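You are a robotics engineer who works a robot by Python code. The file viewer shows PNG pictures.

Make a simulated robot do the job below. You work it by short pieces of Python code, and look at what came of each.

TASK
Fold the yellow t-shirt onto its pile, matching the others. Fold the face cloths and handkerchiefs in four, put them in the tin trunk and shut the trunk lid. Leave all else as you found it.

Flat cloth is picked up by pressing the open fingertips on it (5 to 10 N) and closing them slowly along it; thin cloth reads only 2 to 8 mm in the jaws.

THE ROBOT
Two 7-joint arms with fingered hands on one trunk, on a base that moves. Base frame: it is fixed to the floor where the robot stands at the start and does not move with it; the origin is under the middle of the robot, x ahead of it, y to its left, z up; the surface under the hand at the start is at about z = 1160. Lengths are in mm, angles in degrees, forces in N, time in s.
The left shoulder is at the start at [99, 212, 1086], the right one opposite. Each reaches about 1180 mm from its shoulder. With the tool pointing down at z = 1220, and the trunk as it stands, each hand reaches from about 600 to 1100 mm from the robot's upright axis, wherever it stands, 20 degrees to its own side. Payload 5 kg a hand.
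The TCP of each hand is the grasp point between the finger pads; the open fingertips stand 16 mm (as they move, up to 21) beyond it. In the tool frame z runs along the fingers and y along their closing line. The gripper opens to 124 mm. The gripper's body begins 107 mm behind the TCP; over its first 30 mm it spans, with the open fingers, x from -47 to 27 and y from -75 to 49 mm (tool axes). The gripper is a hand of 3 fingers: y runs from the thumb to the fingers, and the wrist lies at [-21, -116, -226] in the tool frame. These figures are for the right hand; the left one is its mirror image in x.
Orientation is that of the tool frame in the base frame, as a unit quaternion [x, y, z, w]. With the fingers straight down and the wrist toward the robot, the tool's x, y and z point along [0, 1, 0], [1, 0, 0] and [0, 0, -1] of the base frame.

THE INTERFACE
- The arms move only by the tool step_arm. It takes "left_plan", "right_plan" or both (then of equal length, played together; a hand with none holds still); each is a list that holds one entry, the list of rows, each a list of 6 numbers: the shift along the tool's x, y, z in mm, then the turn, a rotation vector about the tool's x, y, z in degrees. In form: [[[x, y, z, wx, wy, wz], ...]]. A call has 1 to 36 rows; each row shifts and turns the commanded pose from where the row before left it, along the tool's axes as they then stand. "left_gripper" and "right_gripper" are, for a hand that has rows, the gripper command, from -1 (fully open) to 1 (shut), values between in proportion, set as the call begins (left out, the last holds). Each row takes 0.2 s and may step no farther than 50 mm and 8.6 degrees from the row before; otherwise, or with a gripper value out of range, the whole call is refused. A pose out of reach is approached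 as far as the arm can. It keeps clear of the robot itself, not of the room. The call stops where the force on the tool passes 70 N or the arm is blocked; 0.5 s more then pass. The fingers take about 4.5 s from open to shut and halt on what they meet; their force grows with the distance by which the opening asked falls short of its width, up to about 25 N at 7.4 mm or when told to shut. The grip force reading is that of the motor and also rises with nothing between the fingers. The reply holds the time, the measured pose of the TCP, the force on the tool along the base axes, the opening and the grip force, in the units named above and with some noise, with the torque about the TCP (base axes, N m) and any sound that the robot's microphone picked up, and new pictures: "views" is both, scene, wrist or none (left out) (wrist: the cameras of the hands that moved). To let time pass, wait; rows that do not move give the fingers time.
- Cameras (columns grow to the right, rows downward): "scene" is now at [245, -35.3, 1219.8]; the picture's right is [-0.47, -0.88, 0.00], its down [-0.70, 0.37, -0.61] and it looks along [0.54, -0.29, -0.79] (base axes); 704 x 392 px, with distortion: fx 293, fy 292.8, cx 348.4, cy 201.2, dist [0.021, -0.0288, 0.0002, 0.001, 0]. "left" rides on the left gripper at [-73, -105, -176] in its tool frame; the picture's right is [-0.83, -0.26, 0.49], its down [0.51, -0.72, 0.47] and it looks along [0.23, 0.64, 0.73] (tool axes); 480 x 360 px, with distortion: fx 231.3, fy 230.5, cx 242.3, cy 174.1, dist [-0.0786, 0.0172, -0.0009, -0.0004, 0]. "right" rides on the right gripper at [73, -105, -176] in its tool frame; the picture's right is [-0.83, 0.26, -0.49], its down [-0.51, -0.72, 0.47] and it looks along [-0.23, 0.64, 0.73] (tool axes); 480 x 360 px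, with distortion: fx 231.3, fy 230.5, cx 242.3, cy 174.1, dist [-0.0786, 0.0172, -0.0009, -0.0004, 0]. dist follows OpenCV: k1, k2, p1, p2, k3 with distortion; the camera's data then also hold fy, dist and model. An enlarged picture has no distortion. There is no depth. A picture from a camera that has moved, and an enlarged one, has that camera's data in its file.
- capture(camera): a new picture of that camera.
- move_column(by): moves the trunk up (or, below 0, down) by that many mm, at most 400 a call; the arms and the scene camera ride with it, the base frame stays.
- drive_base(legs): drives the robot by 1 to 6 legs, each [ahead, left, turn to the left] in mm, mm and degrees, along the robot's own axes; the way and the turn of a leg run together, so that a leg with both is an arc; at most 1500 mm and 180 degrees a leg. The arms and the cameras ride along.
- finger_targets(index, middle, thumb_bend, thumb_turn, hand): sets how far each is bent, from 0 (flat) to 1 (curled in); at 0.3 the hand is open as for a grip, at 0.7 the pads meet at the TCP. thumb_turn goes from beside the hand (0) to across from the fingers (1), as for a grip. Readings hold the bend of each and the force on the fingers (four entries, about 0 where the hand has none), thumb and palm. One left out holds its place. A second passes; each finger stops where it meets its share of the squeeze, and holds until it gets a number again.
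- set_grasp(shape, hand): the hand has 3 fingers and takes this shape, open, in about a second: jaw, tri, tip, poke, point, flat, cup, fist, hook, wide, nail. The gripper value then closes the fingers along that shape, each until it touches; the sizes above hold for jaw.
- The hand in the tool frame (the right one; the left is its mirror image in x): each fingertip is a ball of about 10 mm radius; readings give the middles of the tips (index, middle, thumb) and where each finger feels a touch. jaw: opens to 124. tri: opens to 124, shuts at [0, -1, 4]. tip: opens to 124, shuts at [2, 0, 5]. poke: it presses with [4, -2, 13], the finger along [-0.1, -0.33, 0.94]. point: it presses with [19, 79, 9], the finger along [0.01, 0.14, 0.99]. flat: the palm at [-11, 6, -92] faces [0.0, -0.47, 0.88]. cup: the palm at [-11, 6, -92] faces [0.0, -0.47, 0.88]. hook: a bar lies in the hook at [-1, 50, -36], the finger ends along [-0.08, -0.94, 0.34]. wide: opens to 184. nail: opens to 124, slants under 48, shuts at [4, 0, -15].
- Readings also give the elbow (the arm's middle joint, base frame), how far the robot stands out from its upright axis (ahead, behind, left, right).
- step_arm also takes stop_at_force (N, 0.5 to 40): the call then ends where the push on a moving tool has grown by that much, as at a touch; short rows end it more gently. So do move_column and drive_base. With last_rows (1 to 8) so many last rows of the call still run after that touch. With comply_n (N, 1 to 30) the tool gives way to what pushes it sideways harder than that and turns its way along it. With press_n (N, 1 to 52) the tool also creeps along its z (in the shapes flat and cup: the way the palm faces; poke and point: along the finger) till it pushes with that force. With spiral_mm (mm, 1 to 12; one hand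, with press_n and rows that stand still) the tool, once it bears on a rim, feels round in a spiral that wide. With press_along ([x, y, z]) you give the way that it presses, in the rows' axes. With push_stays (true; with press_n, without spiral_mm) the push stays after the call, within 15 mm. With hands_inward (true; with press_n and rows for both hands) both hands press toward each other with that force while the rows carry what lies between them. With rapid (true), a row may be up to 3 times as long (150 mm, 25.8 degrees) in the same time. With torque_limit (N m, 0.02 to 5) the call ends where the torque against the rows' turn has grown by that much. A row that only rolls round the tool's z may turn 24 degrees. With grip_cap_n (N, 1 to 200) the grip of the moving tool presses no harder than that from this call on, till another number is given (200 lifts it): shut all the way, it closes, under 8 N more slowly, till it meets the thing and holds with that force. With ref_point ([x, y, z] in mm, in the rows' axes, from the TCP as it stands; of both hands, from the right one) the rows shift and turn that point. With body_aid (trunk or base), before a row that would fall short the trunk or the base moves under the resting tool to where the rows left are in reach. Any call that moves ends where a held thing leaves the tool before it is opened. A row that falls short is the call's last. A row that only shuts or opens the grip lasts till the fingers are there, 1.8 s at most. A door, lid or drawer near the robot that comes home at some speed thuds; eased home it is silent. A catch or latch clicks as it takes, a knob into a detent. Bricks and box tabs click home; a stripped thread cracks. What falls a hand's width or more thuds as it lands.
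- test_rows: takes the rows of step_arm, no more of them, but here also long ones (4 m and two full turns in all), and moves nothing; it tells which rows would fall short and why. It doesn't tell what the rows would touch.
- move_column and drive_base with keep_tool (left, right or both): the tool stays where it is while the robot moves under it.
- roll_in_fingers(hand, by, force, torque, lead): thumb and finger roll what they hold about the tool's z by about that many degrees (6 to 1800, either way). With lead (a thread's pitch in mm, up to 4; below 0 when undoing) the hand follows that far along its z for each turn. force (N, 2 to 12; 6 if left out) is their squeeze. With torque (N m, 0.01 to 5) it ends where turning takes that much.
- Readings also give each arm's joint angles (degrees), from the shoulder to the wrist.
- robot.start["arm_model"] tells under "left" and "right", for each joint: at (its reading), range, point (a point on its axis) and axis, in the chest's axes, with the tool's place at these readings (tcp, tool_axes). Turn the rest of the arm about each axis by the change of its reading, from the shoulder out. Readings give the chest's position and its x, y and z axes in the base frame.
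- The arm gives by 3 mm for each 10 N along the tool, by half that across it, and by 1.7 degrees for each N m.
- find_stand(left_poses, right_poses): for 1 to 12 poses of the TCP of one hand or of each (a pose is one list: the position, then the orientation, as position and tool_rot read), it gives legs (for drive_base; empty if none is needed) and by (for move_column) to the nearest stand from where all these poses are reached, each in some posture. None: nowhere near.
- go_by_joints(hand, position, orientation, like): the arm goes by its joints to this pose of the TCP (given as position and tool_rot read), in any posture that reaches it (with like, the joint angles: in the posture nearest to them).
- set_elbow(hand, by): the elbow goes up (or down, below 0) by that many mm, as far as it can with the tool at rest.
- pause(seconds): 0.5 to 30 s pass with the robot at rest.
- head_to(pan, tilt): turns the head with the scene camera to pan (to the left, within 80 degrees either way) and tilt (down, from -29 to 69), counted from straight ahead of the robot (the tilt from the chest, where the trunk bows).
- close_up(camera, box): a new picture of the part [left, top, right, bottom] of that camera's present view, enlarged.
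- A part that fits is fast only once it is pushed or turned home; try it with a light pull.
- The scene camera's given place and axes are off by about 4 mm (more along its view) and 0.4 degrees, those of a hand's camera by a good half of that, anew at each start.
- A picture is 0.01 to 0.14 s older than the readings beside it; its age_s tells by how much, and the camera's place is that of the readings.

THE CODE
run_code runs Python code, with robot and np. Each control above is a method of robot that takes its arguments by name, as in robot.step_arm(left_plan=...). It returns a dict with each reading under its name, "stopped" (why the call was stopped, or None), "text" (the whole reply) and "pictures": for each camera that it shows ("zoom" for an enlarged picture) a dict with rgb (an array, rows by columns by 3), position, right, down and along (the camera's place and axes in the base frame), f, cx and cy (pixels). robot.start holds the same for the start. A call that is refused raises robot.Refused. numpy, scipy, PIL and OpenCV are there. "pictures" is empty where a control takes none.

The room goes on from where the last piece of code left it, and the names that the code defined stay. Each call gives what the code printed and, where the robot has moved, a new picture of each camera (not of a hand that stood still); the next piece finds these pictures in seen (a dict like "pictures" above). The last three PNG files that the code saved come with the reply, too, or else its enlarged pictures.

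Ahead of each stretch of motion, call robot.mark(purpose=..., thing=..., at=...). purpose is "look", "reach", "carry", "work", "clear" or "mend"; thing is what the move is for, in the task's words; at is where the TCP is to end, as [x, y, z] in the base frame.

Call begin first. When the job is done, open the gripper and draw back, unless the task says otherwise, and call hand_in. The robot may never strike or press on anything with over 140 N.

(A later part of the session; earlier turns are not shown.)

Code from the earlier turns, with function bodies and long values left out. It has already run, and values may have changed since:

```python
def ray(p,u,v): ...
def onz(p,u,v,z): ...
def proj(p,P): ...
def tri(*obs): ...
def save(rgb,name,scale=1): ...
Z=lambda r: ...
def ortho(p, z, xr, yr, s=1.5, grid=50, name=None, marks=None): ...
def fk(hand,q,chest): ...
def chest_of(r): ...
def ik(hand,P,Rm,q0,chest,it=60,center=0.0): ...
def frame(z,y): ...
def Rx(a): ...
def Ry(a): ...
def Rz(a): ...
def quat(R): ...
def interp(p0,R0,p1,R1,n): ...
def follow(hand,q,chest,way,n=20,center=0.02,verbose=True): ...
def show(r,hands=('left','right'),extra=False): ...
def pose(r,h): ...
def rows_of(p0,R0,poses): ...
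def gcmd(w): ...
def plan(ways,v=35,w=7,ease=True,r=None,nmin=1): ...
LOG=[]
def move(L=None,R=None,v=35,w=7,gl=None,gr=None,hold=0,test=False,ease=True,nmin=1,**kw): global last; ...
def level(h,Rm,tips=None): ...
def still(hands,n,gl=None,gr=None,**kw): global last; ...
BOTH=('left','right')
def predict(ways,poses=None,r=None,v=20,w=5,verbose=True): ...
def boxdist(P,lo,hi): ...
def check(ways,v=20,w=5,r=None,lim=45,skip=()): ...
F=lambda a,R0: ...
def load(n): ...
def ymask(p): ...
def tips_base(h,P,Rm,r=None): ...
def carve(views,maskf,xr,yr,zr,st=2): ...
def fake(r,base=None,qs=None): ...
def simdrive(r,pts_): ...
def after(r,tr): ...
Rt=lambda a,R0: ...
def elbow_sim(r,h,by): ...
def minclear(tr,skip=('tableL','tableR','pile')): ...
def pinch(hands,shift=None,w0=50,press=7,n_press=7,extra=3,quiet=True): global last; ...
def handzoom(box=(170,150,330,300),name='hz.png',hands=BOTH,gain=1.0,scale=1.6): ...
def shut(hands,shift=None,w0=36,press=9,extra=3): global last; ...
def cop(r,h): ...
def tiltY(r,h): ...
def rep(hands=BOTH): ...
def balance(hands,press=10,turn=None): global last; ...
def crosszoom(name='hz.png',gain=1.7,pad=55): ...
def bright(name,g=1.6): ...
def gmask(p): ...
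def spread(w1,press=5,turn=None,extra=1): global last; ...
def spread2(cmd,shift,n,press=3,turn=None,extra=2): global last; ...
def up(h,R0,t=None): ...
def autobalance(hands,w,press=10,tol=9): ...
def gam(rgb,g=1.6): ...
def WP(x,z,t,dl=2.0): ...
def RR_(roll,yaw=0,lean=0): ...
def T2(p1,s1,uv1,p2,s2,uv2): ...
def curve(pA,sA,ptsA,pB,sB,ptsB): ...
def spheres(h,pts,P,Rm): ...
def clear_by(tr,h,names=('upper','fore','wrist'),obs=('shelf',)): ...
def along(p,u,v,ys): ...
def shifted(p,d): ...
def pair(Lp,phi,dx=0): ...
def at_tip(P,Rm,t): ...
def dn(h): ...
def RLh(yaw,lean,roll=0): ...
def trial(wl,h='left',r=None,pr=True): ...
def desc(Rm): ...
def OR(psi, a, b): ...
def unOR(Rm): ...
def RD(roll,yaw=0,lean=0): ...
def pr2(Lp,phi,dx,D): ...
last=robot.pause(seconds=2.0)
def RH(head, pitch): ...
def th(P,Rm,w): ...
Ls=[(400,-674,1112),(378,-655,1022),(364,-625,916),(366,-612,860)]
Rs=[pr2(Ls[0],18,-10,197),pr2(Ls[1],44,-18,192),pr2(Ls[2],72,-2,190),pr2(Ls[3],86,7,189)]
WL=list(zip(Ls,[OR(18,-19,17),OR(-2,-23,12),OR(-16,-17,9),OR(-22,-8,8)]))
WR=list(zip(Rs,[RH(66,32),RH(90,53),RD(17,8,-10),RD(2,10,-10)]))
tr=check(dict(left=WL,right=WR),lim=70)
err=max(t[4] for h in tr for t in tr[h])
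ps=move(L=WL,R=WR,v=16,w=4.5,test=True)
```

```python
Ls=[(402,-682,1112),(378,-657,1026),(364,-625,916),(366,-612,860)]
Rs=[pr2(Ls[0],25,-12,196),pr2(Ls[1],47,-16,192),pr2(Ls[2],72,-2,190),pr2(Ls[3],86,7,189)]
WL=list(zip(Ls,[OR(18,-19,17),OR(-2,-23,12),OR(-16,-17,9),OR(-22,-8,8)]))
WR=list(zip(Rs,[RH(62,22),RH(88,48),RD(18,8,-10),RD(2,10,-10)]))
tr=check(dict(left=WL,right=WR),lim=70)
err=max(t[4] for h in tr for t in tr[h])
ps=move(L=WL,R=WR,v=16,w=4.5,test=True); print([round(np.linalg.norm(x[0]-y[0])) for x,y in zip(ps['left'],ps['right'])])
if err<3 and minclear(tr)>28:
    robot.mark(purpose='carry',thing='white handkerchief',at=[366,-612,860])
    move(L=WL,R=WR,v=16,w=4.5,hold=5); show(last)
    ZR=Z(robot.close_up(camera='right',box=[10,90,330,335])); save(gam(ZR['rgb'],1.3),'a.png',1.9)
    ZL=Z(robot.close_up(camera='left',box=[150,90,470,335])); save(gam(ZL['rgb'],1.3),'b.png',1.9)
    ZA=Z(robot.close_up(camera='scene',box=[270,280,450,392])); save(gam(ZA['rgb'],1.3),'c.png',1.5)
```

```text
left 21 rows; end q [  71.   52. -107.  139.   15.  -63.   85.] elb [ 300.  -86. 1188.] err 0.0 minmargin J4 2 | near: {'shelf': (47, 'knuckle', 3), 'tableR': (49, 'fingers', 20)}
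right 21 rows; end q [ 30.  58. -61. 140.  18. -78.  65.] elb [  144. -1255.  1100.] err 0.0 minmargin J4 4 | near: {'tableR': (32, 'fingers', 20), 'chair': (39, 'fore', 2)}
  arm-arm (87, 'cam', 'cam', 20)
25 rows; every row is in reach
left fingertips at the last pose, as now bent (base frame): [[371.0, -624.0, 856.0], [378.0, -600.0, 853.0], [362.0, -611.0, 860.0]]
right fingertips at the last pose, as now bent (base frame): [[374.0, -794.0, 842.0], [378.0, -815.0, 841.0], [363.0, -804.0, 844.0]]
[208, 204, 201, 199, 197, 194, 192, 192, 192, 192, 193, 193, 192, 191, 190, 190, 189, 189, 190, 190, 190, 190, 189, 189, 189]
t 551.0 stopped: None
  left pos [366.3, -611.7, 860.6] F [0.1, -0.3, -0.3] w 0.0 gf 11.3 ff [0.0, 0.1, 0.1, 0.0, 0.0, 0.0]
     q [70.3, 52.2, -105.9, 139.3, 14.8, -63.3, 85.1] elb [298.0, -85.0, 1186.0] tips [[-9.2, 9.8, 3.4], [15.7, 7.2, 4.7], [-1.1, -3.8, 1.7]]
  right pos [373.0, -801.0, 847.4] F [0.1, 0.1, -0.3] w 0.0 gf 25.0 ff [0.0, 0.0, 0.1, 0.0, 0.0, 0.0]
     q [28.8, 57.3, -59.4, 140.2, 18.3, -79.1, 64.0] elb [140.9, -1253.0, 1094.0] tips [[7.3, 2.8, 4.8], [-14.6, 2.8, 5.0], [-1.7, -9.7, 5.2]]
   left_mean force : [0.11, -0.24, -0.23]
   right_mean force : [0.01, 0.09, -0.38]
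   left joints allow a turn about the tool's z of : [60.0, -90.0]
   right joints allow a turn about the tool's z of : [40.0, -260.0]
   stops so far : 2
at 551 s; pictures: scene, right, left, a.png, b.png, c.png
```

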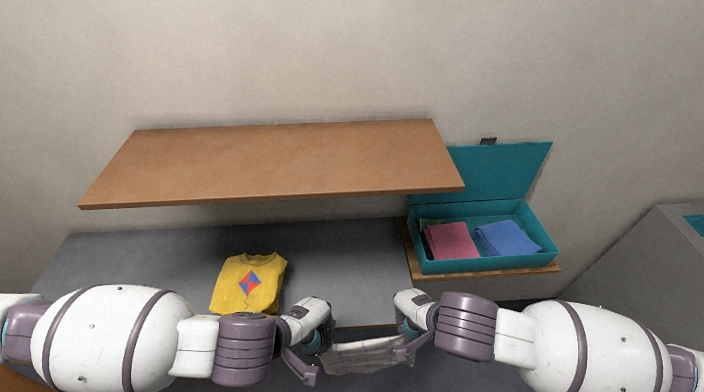

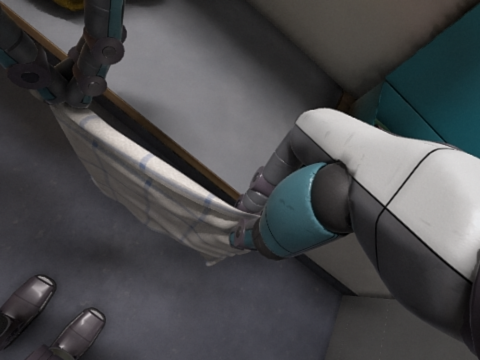

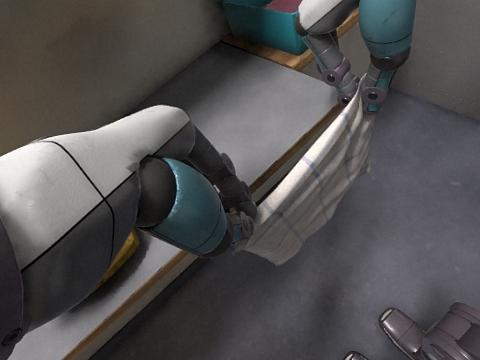

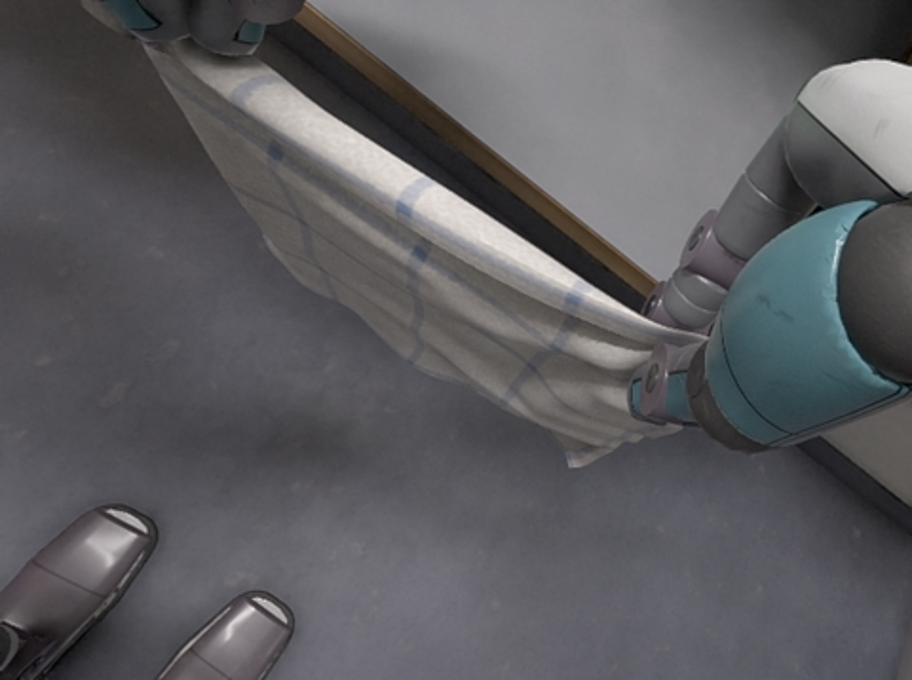

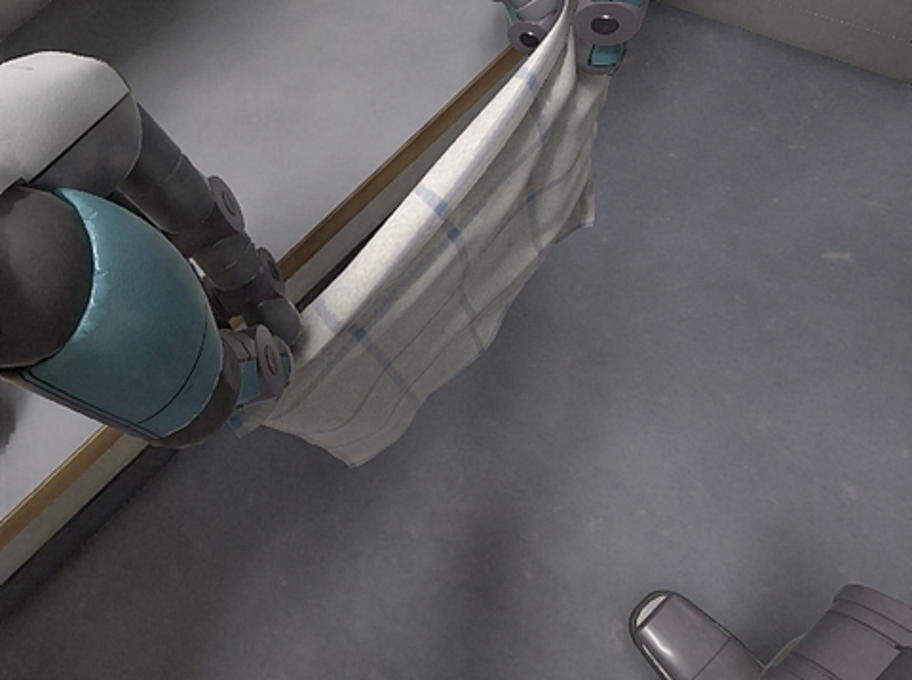

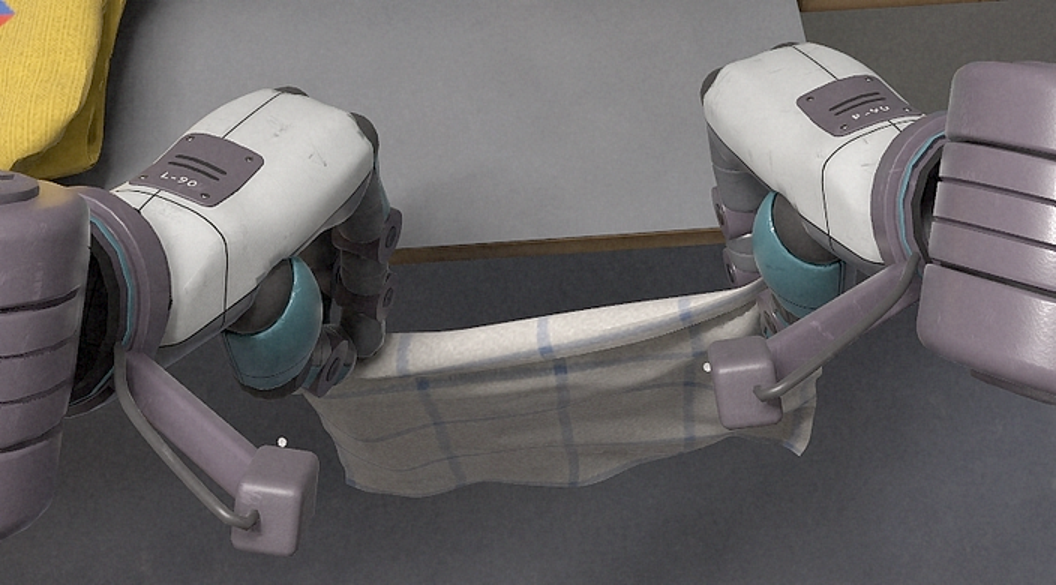

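```python
WL2=[((430,-611,843),OR(-21,-5,8)),((525,-610,835),OR(-20,1,8)),((622,-610,831),OR(-20,7,8))]
WR2=[((432,-802,838),RD(3,10,-6)),((525,-802,833),RD(4,10,1)),((620,-802,830),RD(5,10,7))]
tr=check(dict(left=WL2,right=WR2))
for by in (-80,-130):
    r0=elbow_sim(last,'left',by); print(by,np.round(r0['left_joint angles']))
    tr=check(dict(left=WL2,right=WR2),r=r0)
```

```text
left 14 rows; end q [  75.   44. -101.  112.   12.  -48.   82.] elb [ 353. -131. 1189.] err 0.0 minmargin J4 6 | near: {'shelf': (24, 'fore', 13), 'tableR': (18, 'thumbtip', 13)}
right 14 rows; end q [ 38.  49. -55. 115.  17. -56.  56.] elb [  208. -1209.  1070.] err 0.0 minmargin J4 4 | near: {'tableR': (18, 'fingers', 13)}
  arm-arm (87, 'cam', 'cam', 0)
-80 [ 47.  53. -80. 139.  17. -68.  69.]
left 14 rows; end q [ 55.  44. -76. 112.  16. -52.  62.] elb [ 288. -134. 1098.] err 0.0 minmargin J4 6 | near: {'tableR': (18, 'thumbtip', 13)}
right 14 rows; end q [ 38.  49. -55. 115.  17. -56.  56.] elb [  208. -1209.  1070.] err 0.0 minmargin J4 4 | near: {'tableR': (18, 'fingers', 13)}
  arm-arm (87, 'cam', 'cam', 0)
-130 [ 32.  50. -64. 139.  18. -71.  59.]
left 14 rows; end q [ 43.  41. -61. 112.  17. -55.  50.] elb [ 245. -155. 1042.] err 0.0 minmargin J4 6 | near: {'tableR': (18, 'thumbtip', 13)}
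right 14 rows; end q [ 38.  49. -55. 115.  17. -56.  56.] elb [  208. -1209.  1070.] err 0.0 minmargin J4 4 | near: {'tableR': (18, 'fingers', 13)}
  arm-arm (87, 'cam', 'cam', 0)
at 551 s; pictures: none, as the robot has not moved
```

```python
robot.mark(purpose='work',thing='white handkerchief',at=[634,-802,830])
last=robot.set_elbow(hand='left',by=-95); LOG.append(last); print(last['left_elbow'],last['left_position'])
WL2=[((430,-611,843),OR(-21,-5,8)),((530,-610,835),OR(-20,1,8)),((636,-610,831),OR(-20,7,8))]
WR2=[((432,-802,838),RD(3,10,-6)),((530,-802,833),RD(4,10,1)),((634,-802,830),RD(5,10,7))]
tr=check(dict(left=WL2,right=WR2))
if minclear(tr)>25:
    move(L=WL2,R=WR2,v=16,w=4,hold=2); show(last)
    ZA=Z(robot.close_up(camera='scene',box=[270,220,450,360])); save(gam(ZA['rgb'],1.2),'c.png',1.5)
```

```text
[202.1, -83.9, 1092.0] [366.1, -611.4, 860.3]
left 15 rows; end q [ 53.  43. -72. 111.  17. -52.  58.] elb [ 284. -142. 1084.] err 0.0 minmargin J4 5 | near: {'tableR': (18, 'thumbtip', 14)}
right 15 rows; end q [ 39.  48. -55. 113.  18. -55.  55.] elb [  215. -1204.  1069.] err 0.0 minmargin J4 4 | near: {'tableR': (18, 'fingers', 14)}
  arm-arm (87, 'cam', 'cam', 0)
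t 557.2 stopped: None
  left pos [636.6, -611.9, 831.6] F [-0.2, -0.2, -0.1] w 0.0 gf 11.3 ff [0.0, 0.0, 0.1, 0.0, 0.1, 0.1]
     q [52.4, 42.5, -71.5, 110.6, 17.3, -51.6, 57.6] elb [283.0, -144.1, 1082.9] tips [[-8.8, 8.2, 5.0], [15.7, 7.2, 4.7], [0.3, -3.8, 1.1]]
  right pos [633.6, -801.9, 828.8] F [-0.1, 0.6, -0.7] w 0.0 gf 25.1 ff [0.1, 0.0, 0.1, 0.1, 0.1, 0.0]
     q [39.4, 48.5, -55.2, 113.2, 18.7, -55.0, 54.9] elb [215.0, -1205.3, 1069.9] tips [[7.3, 2.8, 4.8], [-14.6, 2.8, 5.0], [-1.7, -9.7, 5.2]]
   left_mean force : [-0.08, -0.37, -0.11]
   right_mean force : [0.13, 0.61, -0.62]
   left joints allow a turn about the tool's z of : [40.0, -90.0]
   right joints allow a turn about the tool's z of : [80.0, -230.0]
   stops so far : 2
at 557 s; pictures: scene, right, left, c.png
```

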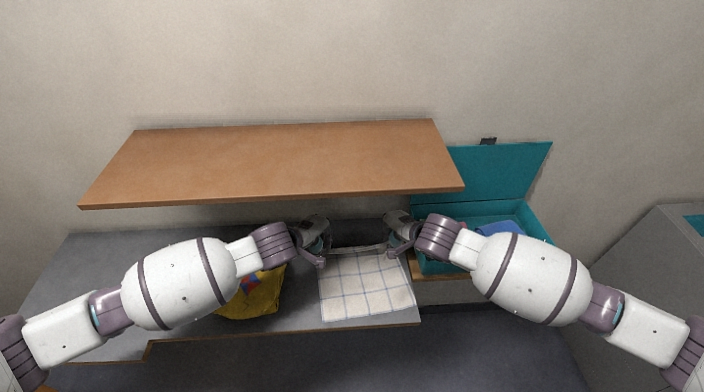

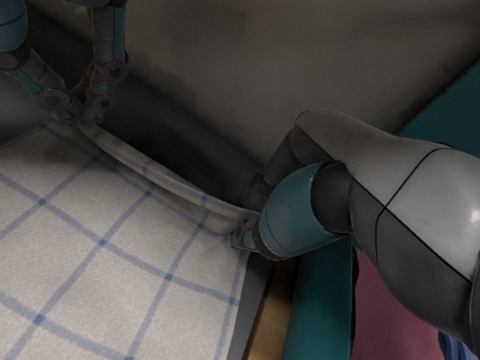

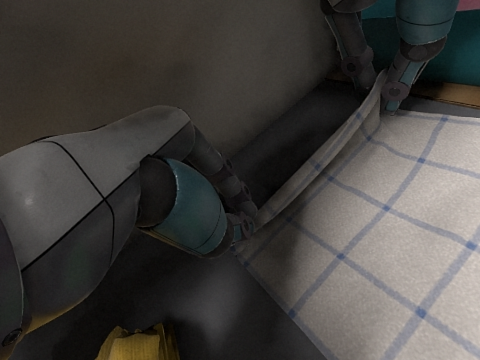

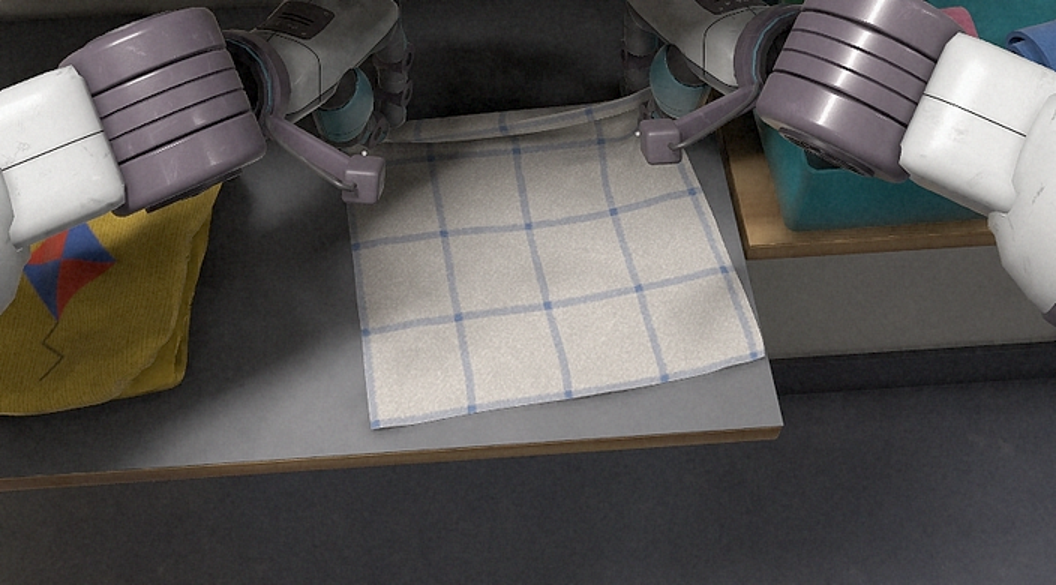

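```python
k=1.5
for nm,uv in (('nl',(371,429)),('nm',(570,399)),('nr',(764,356)),('s1l',(366,332)),('s1m',(548,305)),('s1r',(729,268)),('s2l',(356,246)),('s2m',(529,226)),('s2r',(695,191)),('s3m',(516,151)),('s0l',(375,424)),('s0m',(568,394))):
    print(nm,onz(ZA,uv[0]/k,uv[1]/k,802).round())
ZL=Z(robot.close_up(camera='left',box=[200,170,330,280])); save(gam(ZL['rgb'],1.9),'b.png',1.9)
ZR=Z(robot.close_up(camera='right',box=[0,60,290,280])); save(gam(ZR['rgb'],1.7),'a.png',2.2)
ZL2=Z(robot.close_up(camera='left',box=[320,40,450,170])); save(gam(ZL2['rgb'],1.9),'c.png',1.9)
```

```text
nl [ 441. -614.  802.]
nm [ 451. -733.  802.]
nr [ 471. -854.  802.]
s1l [ 501. -611.  802.]
s1m [ 512. -725.  802.]
s1r [ 530. -845.  802.]
s2l [ 561. -604.  802.]
s2m [ 568. -718.  802.]
s2r [ 588. -833.  802.]
s3m [ 627. -714.  802.]
s0l [ 443. -616.  802.]
s0m [ 454. -732.  802.]
at 557 s; pictures: b.png, a.png, c.png
```

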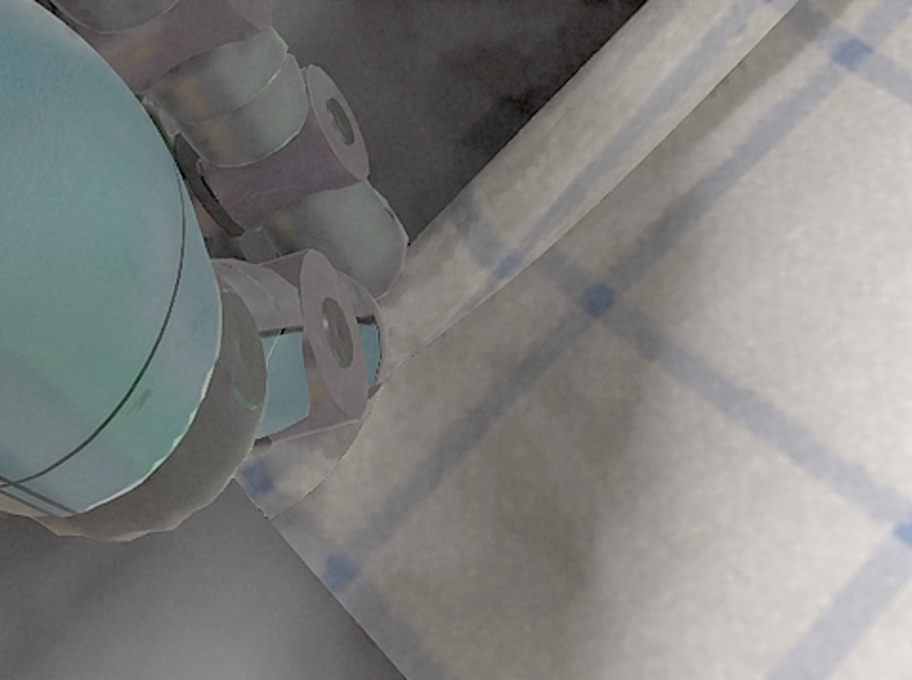

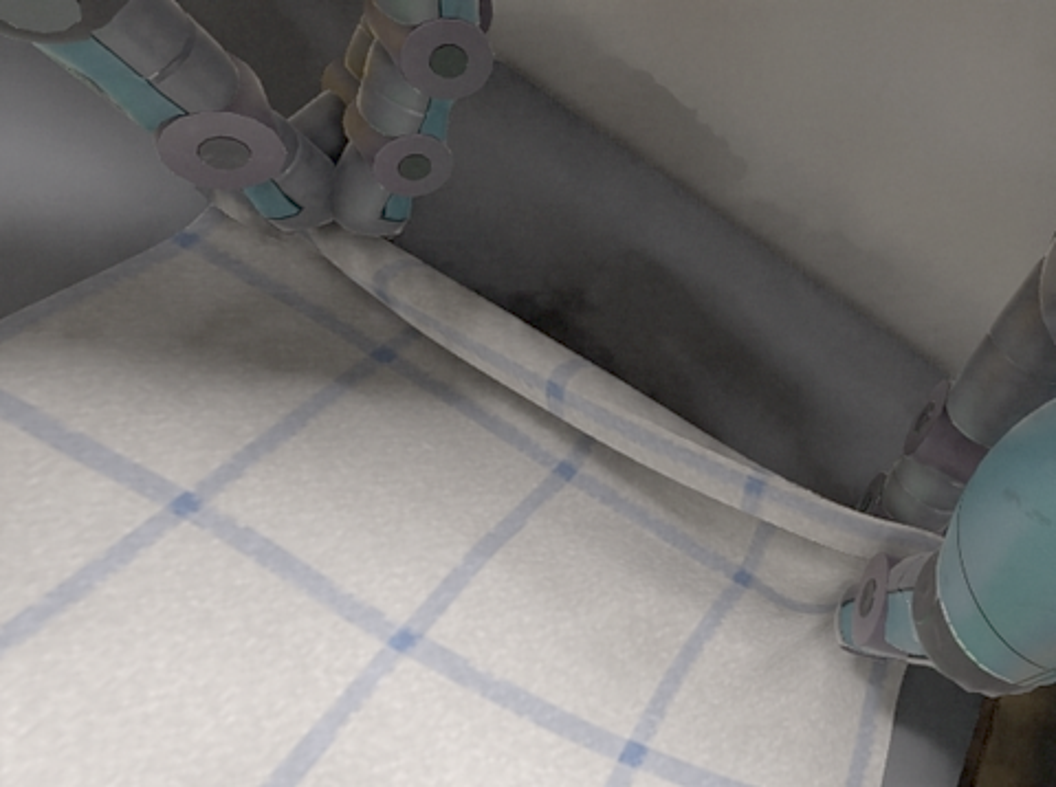

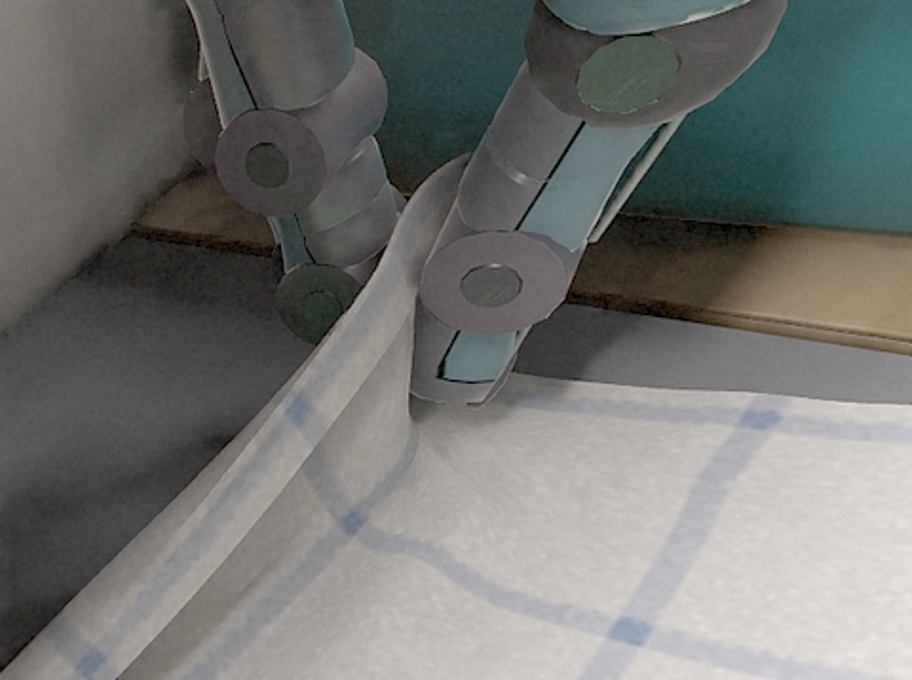

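```python
WL4=[((612,-615,860),OR(-18,5,8)),((562,-621,878),OR(-16,0,8)),((512,-628,864),OR(-14,-6,8)),((480,-632,836),OR(-12,-10,7))]
WR4=[((617,-804,852),RD(5,11,12)),((583,-808,866),RD(5,12,18)),((548,-812,856),RD(5,13,24)),((523,-816,833),RD(5,14,28))]
tr=check(dict(left=WL4,right=WR4))
ps=move(L=WL4,R=WR4,v=14,w=4,test=True); print([round(np.linalg.norm(x[0]-y[0])) for x,y in zip(ps['left'],ps['right'])])
if minclear(tr)>20:
    robot.mark(purpose='work',thing='white handkerchief',at=[480,-632,836])
    move(L=WL4,R=WR4,v=14,w=4,hold=3); show(last)
    ZA=Z(robot.close_up(camera='scene',box=[290,240,450,360])); save(gam(ZA['rgb'],1.1),'c.png',1.5)
    ZL=Z(robot.close_up(camera='left',box=[170,50,470,330])); save(gam(ZL['rgb'],1.2),'b.png',2.2)
    ZR=Z(robot.close_up(camera='right',box=[0,60,320,320])); save(gam(ZR['rgb'],1.2),'a.png',2.2)
```

```text
left 11 rows; end q [ 49.  43. -73. 125.  25. -73.  68.] elb [ 264. -141. 1069.] err 0.0 minmargin J4 19 | near: {'shelf': (22, 'wrist', 3), 'tableR': (17, 'fingers', 10)}
right 11 rows; end q [ 12.  56. -45. 125. -24. -38.  76.] elb [   67. -1248.  1069.] err 0.0 minmargin J4 18 | near: {'tableR': (11, 'thumbtip', 10)}
  arm-arm (99, 'cam', 'cam', 1)
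15 rows; every row is in reach
left fingertips at the last pose, as now bent (base frame): [[486.0, -643.0, 831.0], [489.0, -619.0, 829.0], [476.0, -631.0, 834.0]]
right fingertips at the last pose, as now bent (base frame): [[526.0, -808.0, 831.0], [532.0, -829.0, 829.0], [518.0, -819.0, 824.0]]
[190, 190, 189, 189, 189, 189, 189, 188, 188, 188, 188, 188, 188, 189, 189]
t 560.9 stopped: None
  left pos [479.2, -631.8, 835.6] F [0.3, -0.4, -0.3] w 0.0 gf 11.7 ff [0.0, 0.0, 0.0, 0.0, 0.0, 0.0]
     q [48.5, 42.8, -72.5, 124.8, 25.0, -73.5, 67.5] elb [263.0, -142.0, 1068.1] tips [[-8.8, 8.2, 5.0], [15.7, 7.2, 4.7], [0.3, -3.8, 1.1]]
  right pos [522.8, -816.2, 833.5] F [-0.3, 0.7, -0.4] w 0.0 gf 25.1 ff [0.0, 0.1, 0.0, 0.0, 0.1, 0.0]
     q [12.1, 55.6, -45.5, 125.4, -24.3, -38.9, 76.3] elb [67.0, -1248.1, 1070.2] tips [[7.1, 2.6, 5.3], [-14.6, 2.8, 5.0], [-1.8, -10.8, 5.4]]
   left_mean force : [0.37, -0.21, -0.29]
   right_mean force : [-0.14, 0.44, -0.34]
   left joints allow a turn about the tool's z of : [240.0, -100.0]
   right joints allow a turn about the tool's z of : [150.0, -290.0]
   stops so far : 2
at 561 s; pictures: scene, right, left, c.png, b.png, a.png
```

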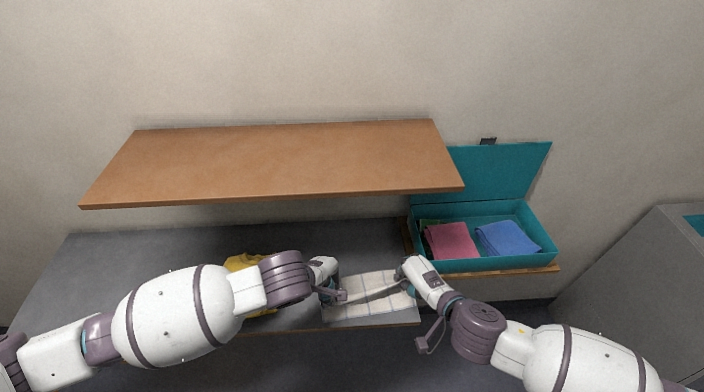

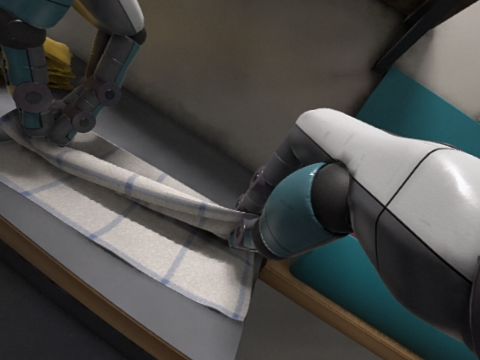

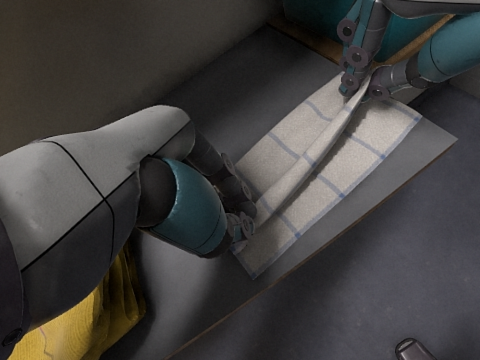

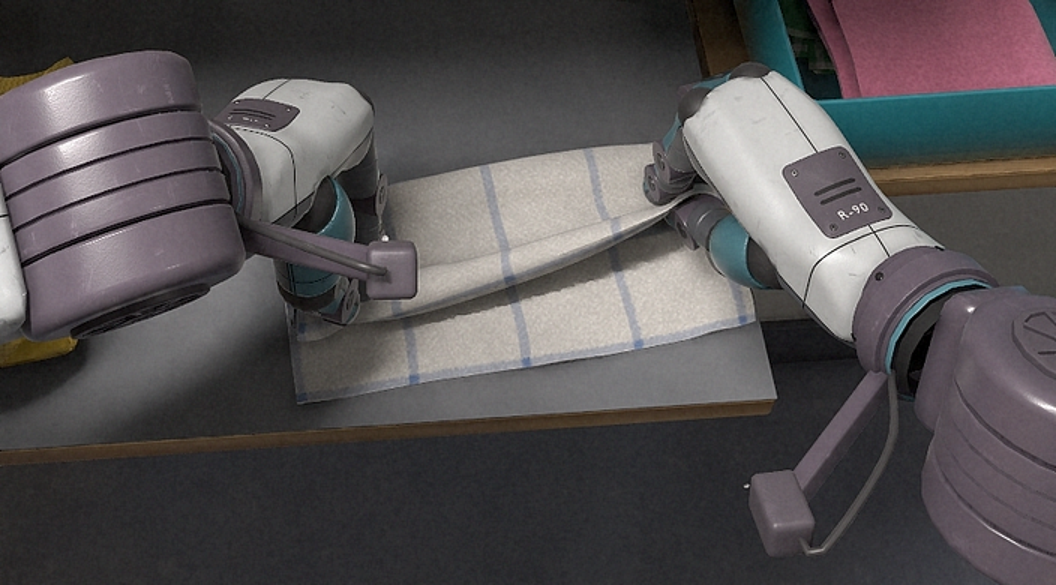

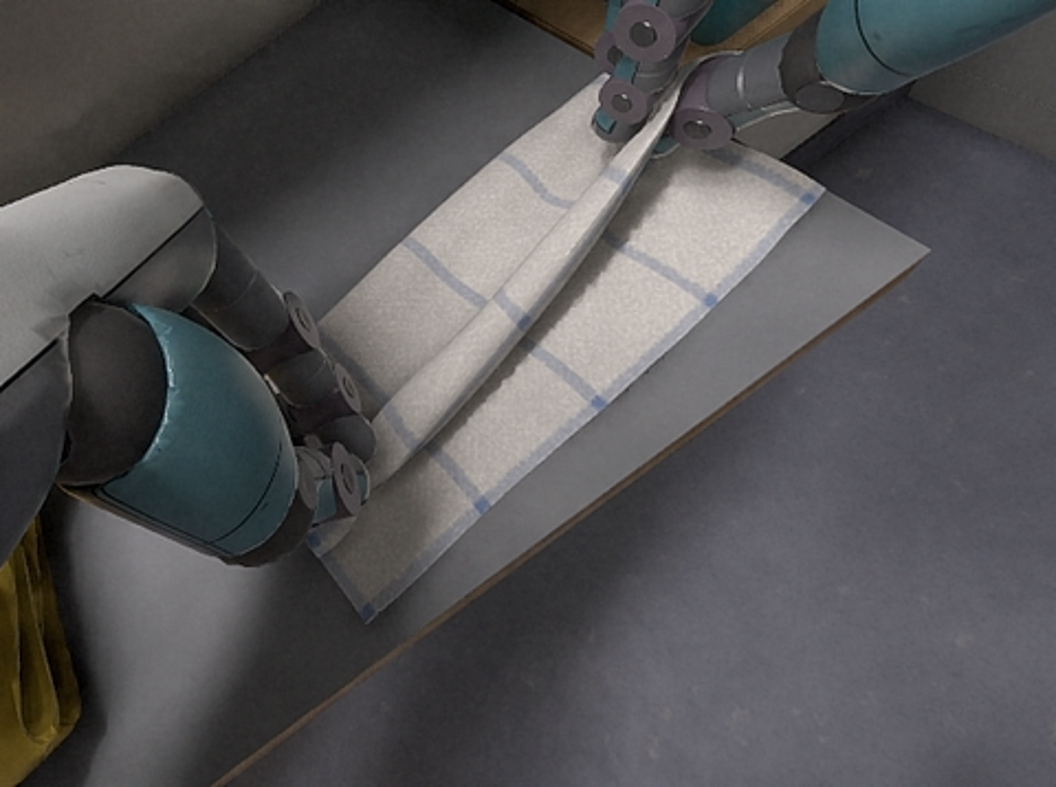

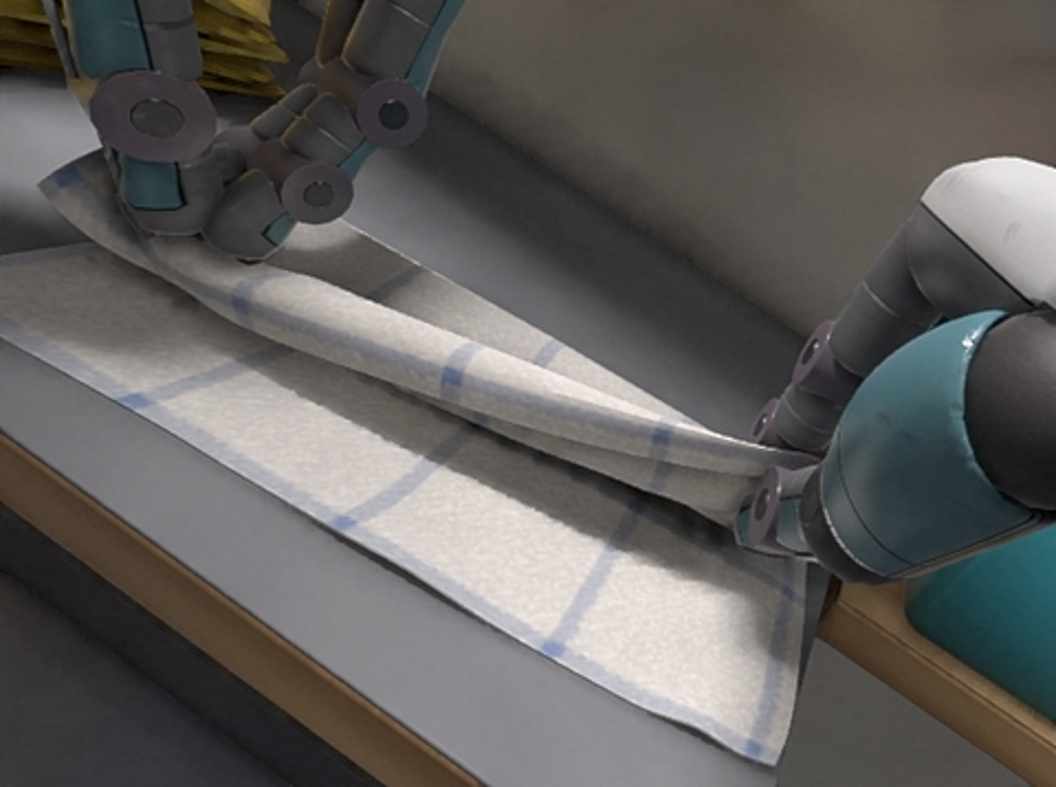

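```python
for uv in ((392,185),(485,166),(540,153),(590,149),(650,144)): print('fold',onz(ZA,uv[0]/k,uv[1]/k,808).round())
for uv in ((297,404),(528,366),(755,322)): print('near',onz(ZA,uv[0]/k,uv[1]/k,802).round())
for uv in ((320,322),(403,240),(500,152),(603,73)): print('Lfold',onz(ZL,uv[0]/2.2,uv[1]/2.2,808).round())
print('W1',T2(ZL,2.2,(322,558),ZR,2.2,(38,185)),'cross mid',T2(ZL,2.2,(524,322),ZR,2.2,(452,378)),'cross l',T2(ZL,2.2,(408,440),ZR,2.2,(241,303)),'cross r',T2(ZL,2.2,(620,172),ZR,2.2,(662,432)))
for uv in ((415,268),(555,342)): print('Rfold',onz(ZR,uv[0]/2.2,uv[1]/2.2,808).round(),onz(ZR,uv[0]/2.2,uv[1]/2.2,815).round())
print(T2(ZL,2.2,(403,240),ZR,2.2,(555,342)),T2(ZL,2.2,(320,330),ZR,2.2,(418,268)))
```

```text
fold [ 556. -668.  808.]
fold [ 565. -721.  808.]
fold [ 571. -752.  808.]
fold [ 572. -781.  808.]
fold [ 573. -816.  808.]
near [ 440. -615.  802.]
near [ 452. -733.  802.]
near [ 468. -854.  802.]
Lfold [ 555. -661.  808.]
Lfold [ 565. -715.  808.]
Lfold [ 573. -778.  808.]
Lfold [ 574. -841.  808.]
W1 (array([ 460., -611.,  823.]), 1.3) cross mid (array([ 485., -721.,  826.]), 1.4) cross l (array([ 478., -659.,  813.]), 3.2) cross r (array([ 503., -780.,  841.]), 3.2)
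Rfold [ 547. -654.  808.] [ 536. -662.  815.]
Rfold [ 559. -714.  808.] [ 548. -718.  815.]
(array([ 563., -714.,  807.]), 2.2) (array([ 548., -657.,  810.]), 2.3)
at 561 s; pictures: none, as the robot has not moved
```

```python
move(L=[((488,-634,824),OR(-10,-8,5))],R=[((532,-812,831),RD(3,12,28))],v=4,w=2,nmin=3)
robot.mark(purpose='clear',thing='white handkerchief',at=[490,-812,860])
still(BOTH,7,gl=gcmd(30),gr=gcmd(26)); show(last)
ZA=Z(robot.close_up(camera='scene',box=[290,240,450,360])); save(gam(ZA['rgb'],1.1),'c.png',1.5)
ZL=Z(robot.close_up(camera='left',box=[170,50,470,330])); save(gam(ZL['rgb'],1.2),'b.png',2.2)
ZR=Z(robot.close_up(camera='right',box=[0,60,320,320])); save(gam(ZR['rgb'],1.2),'a.png',2.2)
```

```text
t 564.8 stopped: None
  left pos [488.6, -634.2, 824.3] F [0.3, -0.1, -0.2] w 29.1 gf 0.0 ff [0.0, 0.0, 0.0, 0.1, 0.0, 0.1]
     q [48.0, 41.0, -73.0, 123.3, 21.5, -75.3, 68.8] elb [266.0, -154.0, 1059.0] tips [[-8.2, 25.2, 4.4], [15.4, 24.3, 5.5], [0.2, -25.5, 2.6]]
  right pos [532.7, -811.9, 830.5] F [0.0, 0.4, -0.4] w 28.3 gf 0.1 ff [0.0, 0.1, 0.0, 0.0, 0.1, 0.1]
     q [12.9, 53.1, -45.9, 124.9, -24.6, -42.7, 74.6] elb [72.0, -1233.9, 1053.1] tips [[9.6, 23.3, 5.0], [-15.4, 22.7, 4.3], [0.4, -24.1, 3.3]]
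   left_mean force : [0.31, -0.05, -0.16]
   right_mean force : [-0.04, 0.47, -0.37]
   left joints allow a turn about the tool's z of : [240.0, -50.0]
   right joints allow a turn about the tool's z of : [140.0, -90.0]
   stops so far : 2
at 565 s; pictures: scene, right, left, c.png, b.png, a.png
```

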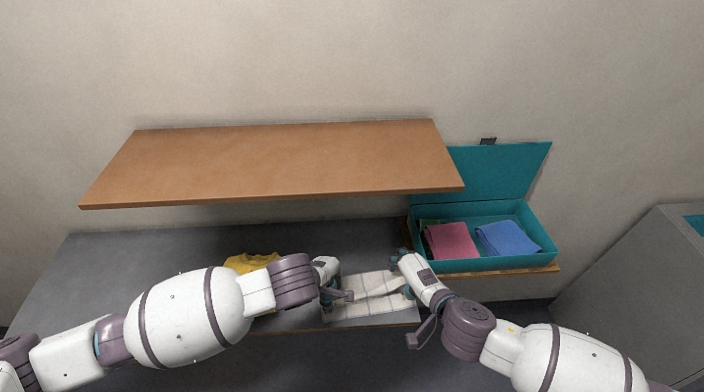

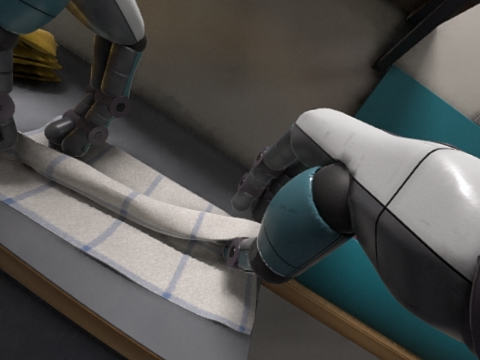

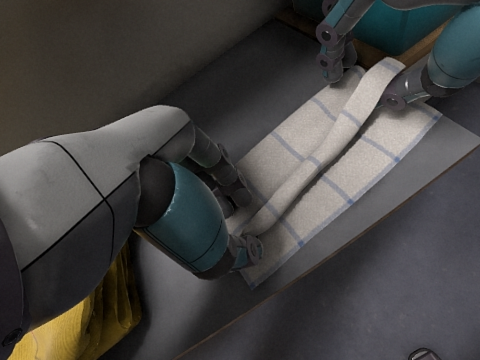

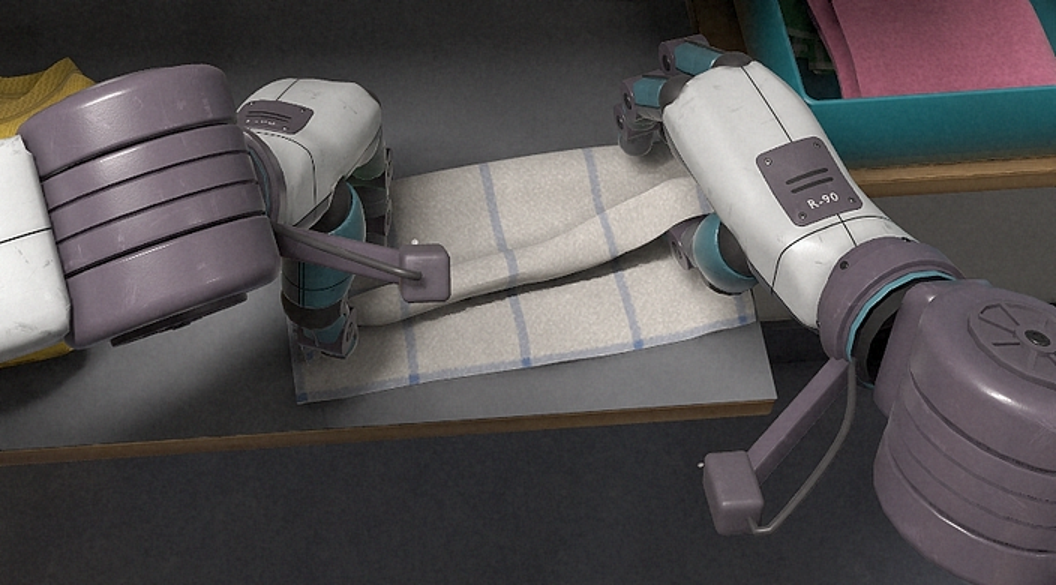

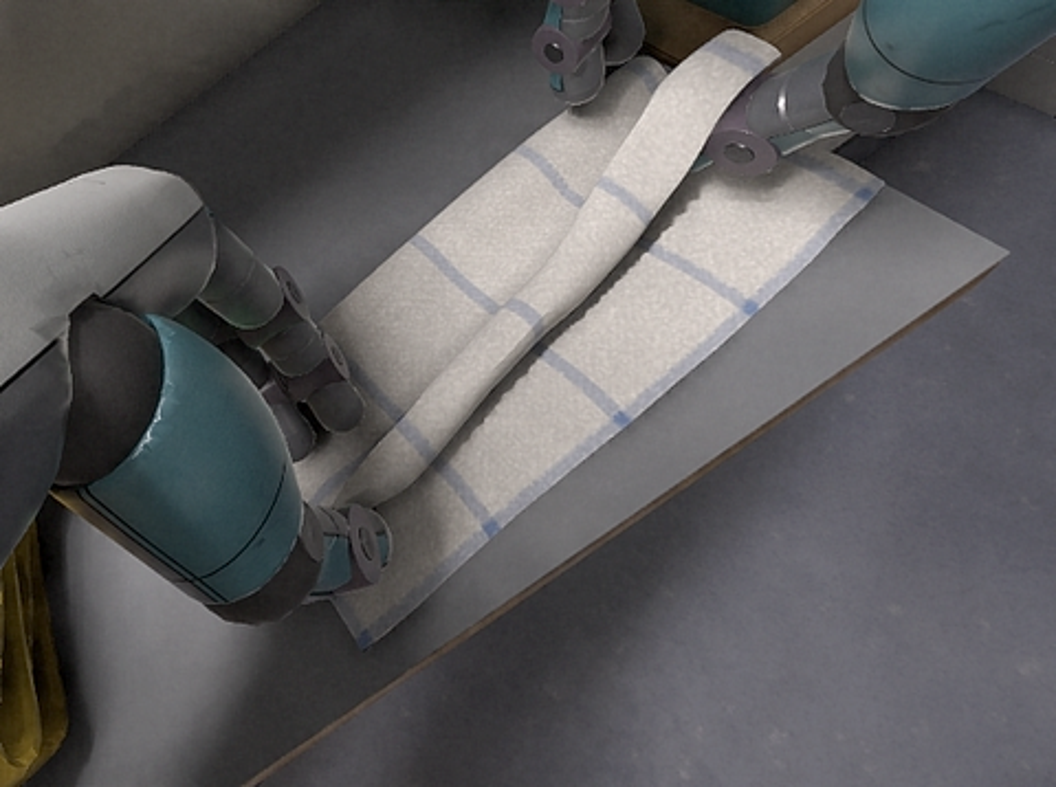

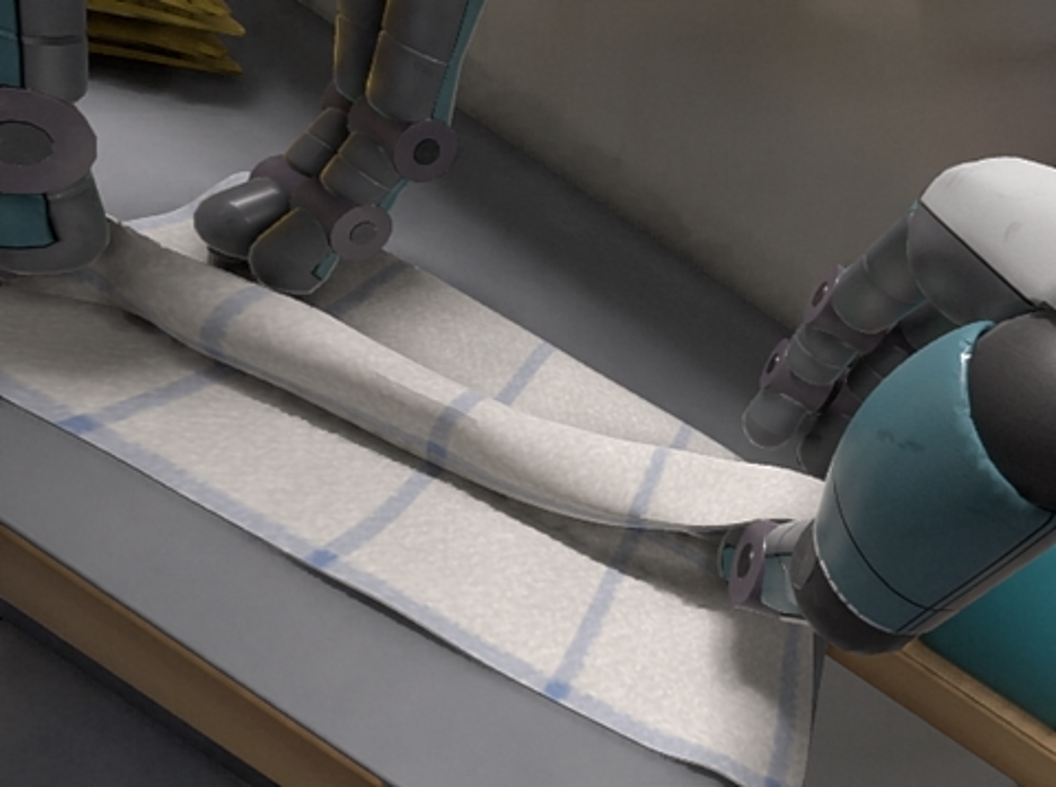

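```python
ZL2=Z(robot.close_up(camera='left',box=[320,45,450,150])); save(gam(ZL2['rgb'],1.3),'b.png',2)
ZR2=Z(robot.close_up(camera='right',box=[150,175,290,290])); save(gam(ZR2['rgb'],1.3),'a.png',2)
E=curve(ZL,2.2,[(742,92),(700,162),(655,218),(600,278),(545,335),(480,405),(437,460)],ZR,2.2,[(110,305),(200,350),(300,400),(430,460),(520,500),(600,522),(680,528),(740,526),(800,522)])
p,Rm=pose(last,'right'); print([ (p+Rm@np.array(t)).round() for t in last['right_fingertips']])
p,Rm=pose(last,'left'); print([ (p+Rm@np.array(t)).round() for t in last['left_fingertips']])
for uv in ((400,180),(485,165),(590,149),(620,146)): print('fold',onz(ZA,uv[0]/k,uv[1]/k,808).round())
```

```text
(742, 92) [ 507. -822.  840.] 1.4
(700, 162) [ 503. -804.  826.] 0.1
(655, 218) [ 502. -786.  812.] 0.0
(600, 278) [ 502. -761.  799.] 0.2
(545, 335) [ 498. -731.  793.] 0.1
(480, 405) [ 489. -693.  794.] 0.2
(437, 460) [ 479. -667.  798.] 0.2
[array([ 553., -798.,  837.]), array([ 558., -822.,  836.]), array([ 513., -815.,  816.])]
[array([ 511., -647.,  818.]), array([ 514., -624.,  814.]), array([ 463., -630.,  825.])]
fold [ 559. -672.  808.]
fold [ 565. -720.  808.]
fold [ 572. -781.  808.]
fold [ 573. -798.  808.]
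at 565 s; pictures: b.png, a.png
```

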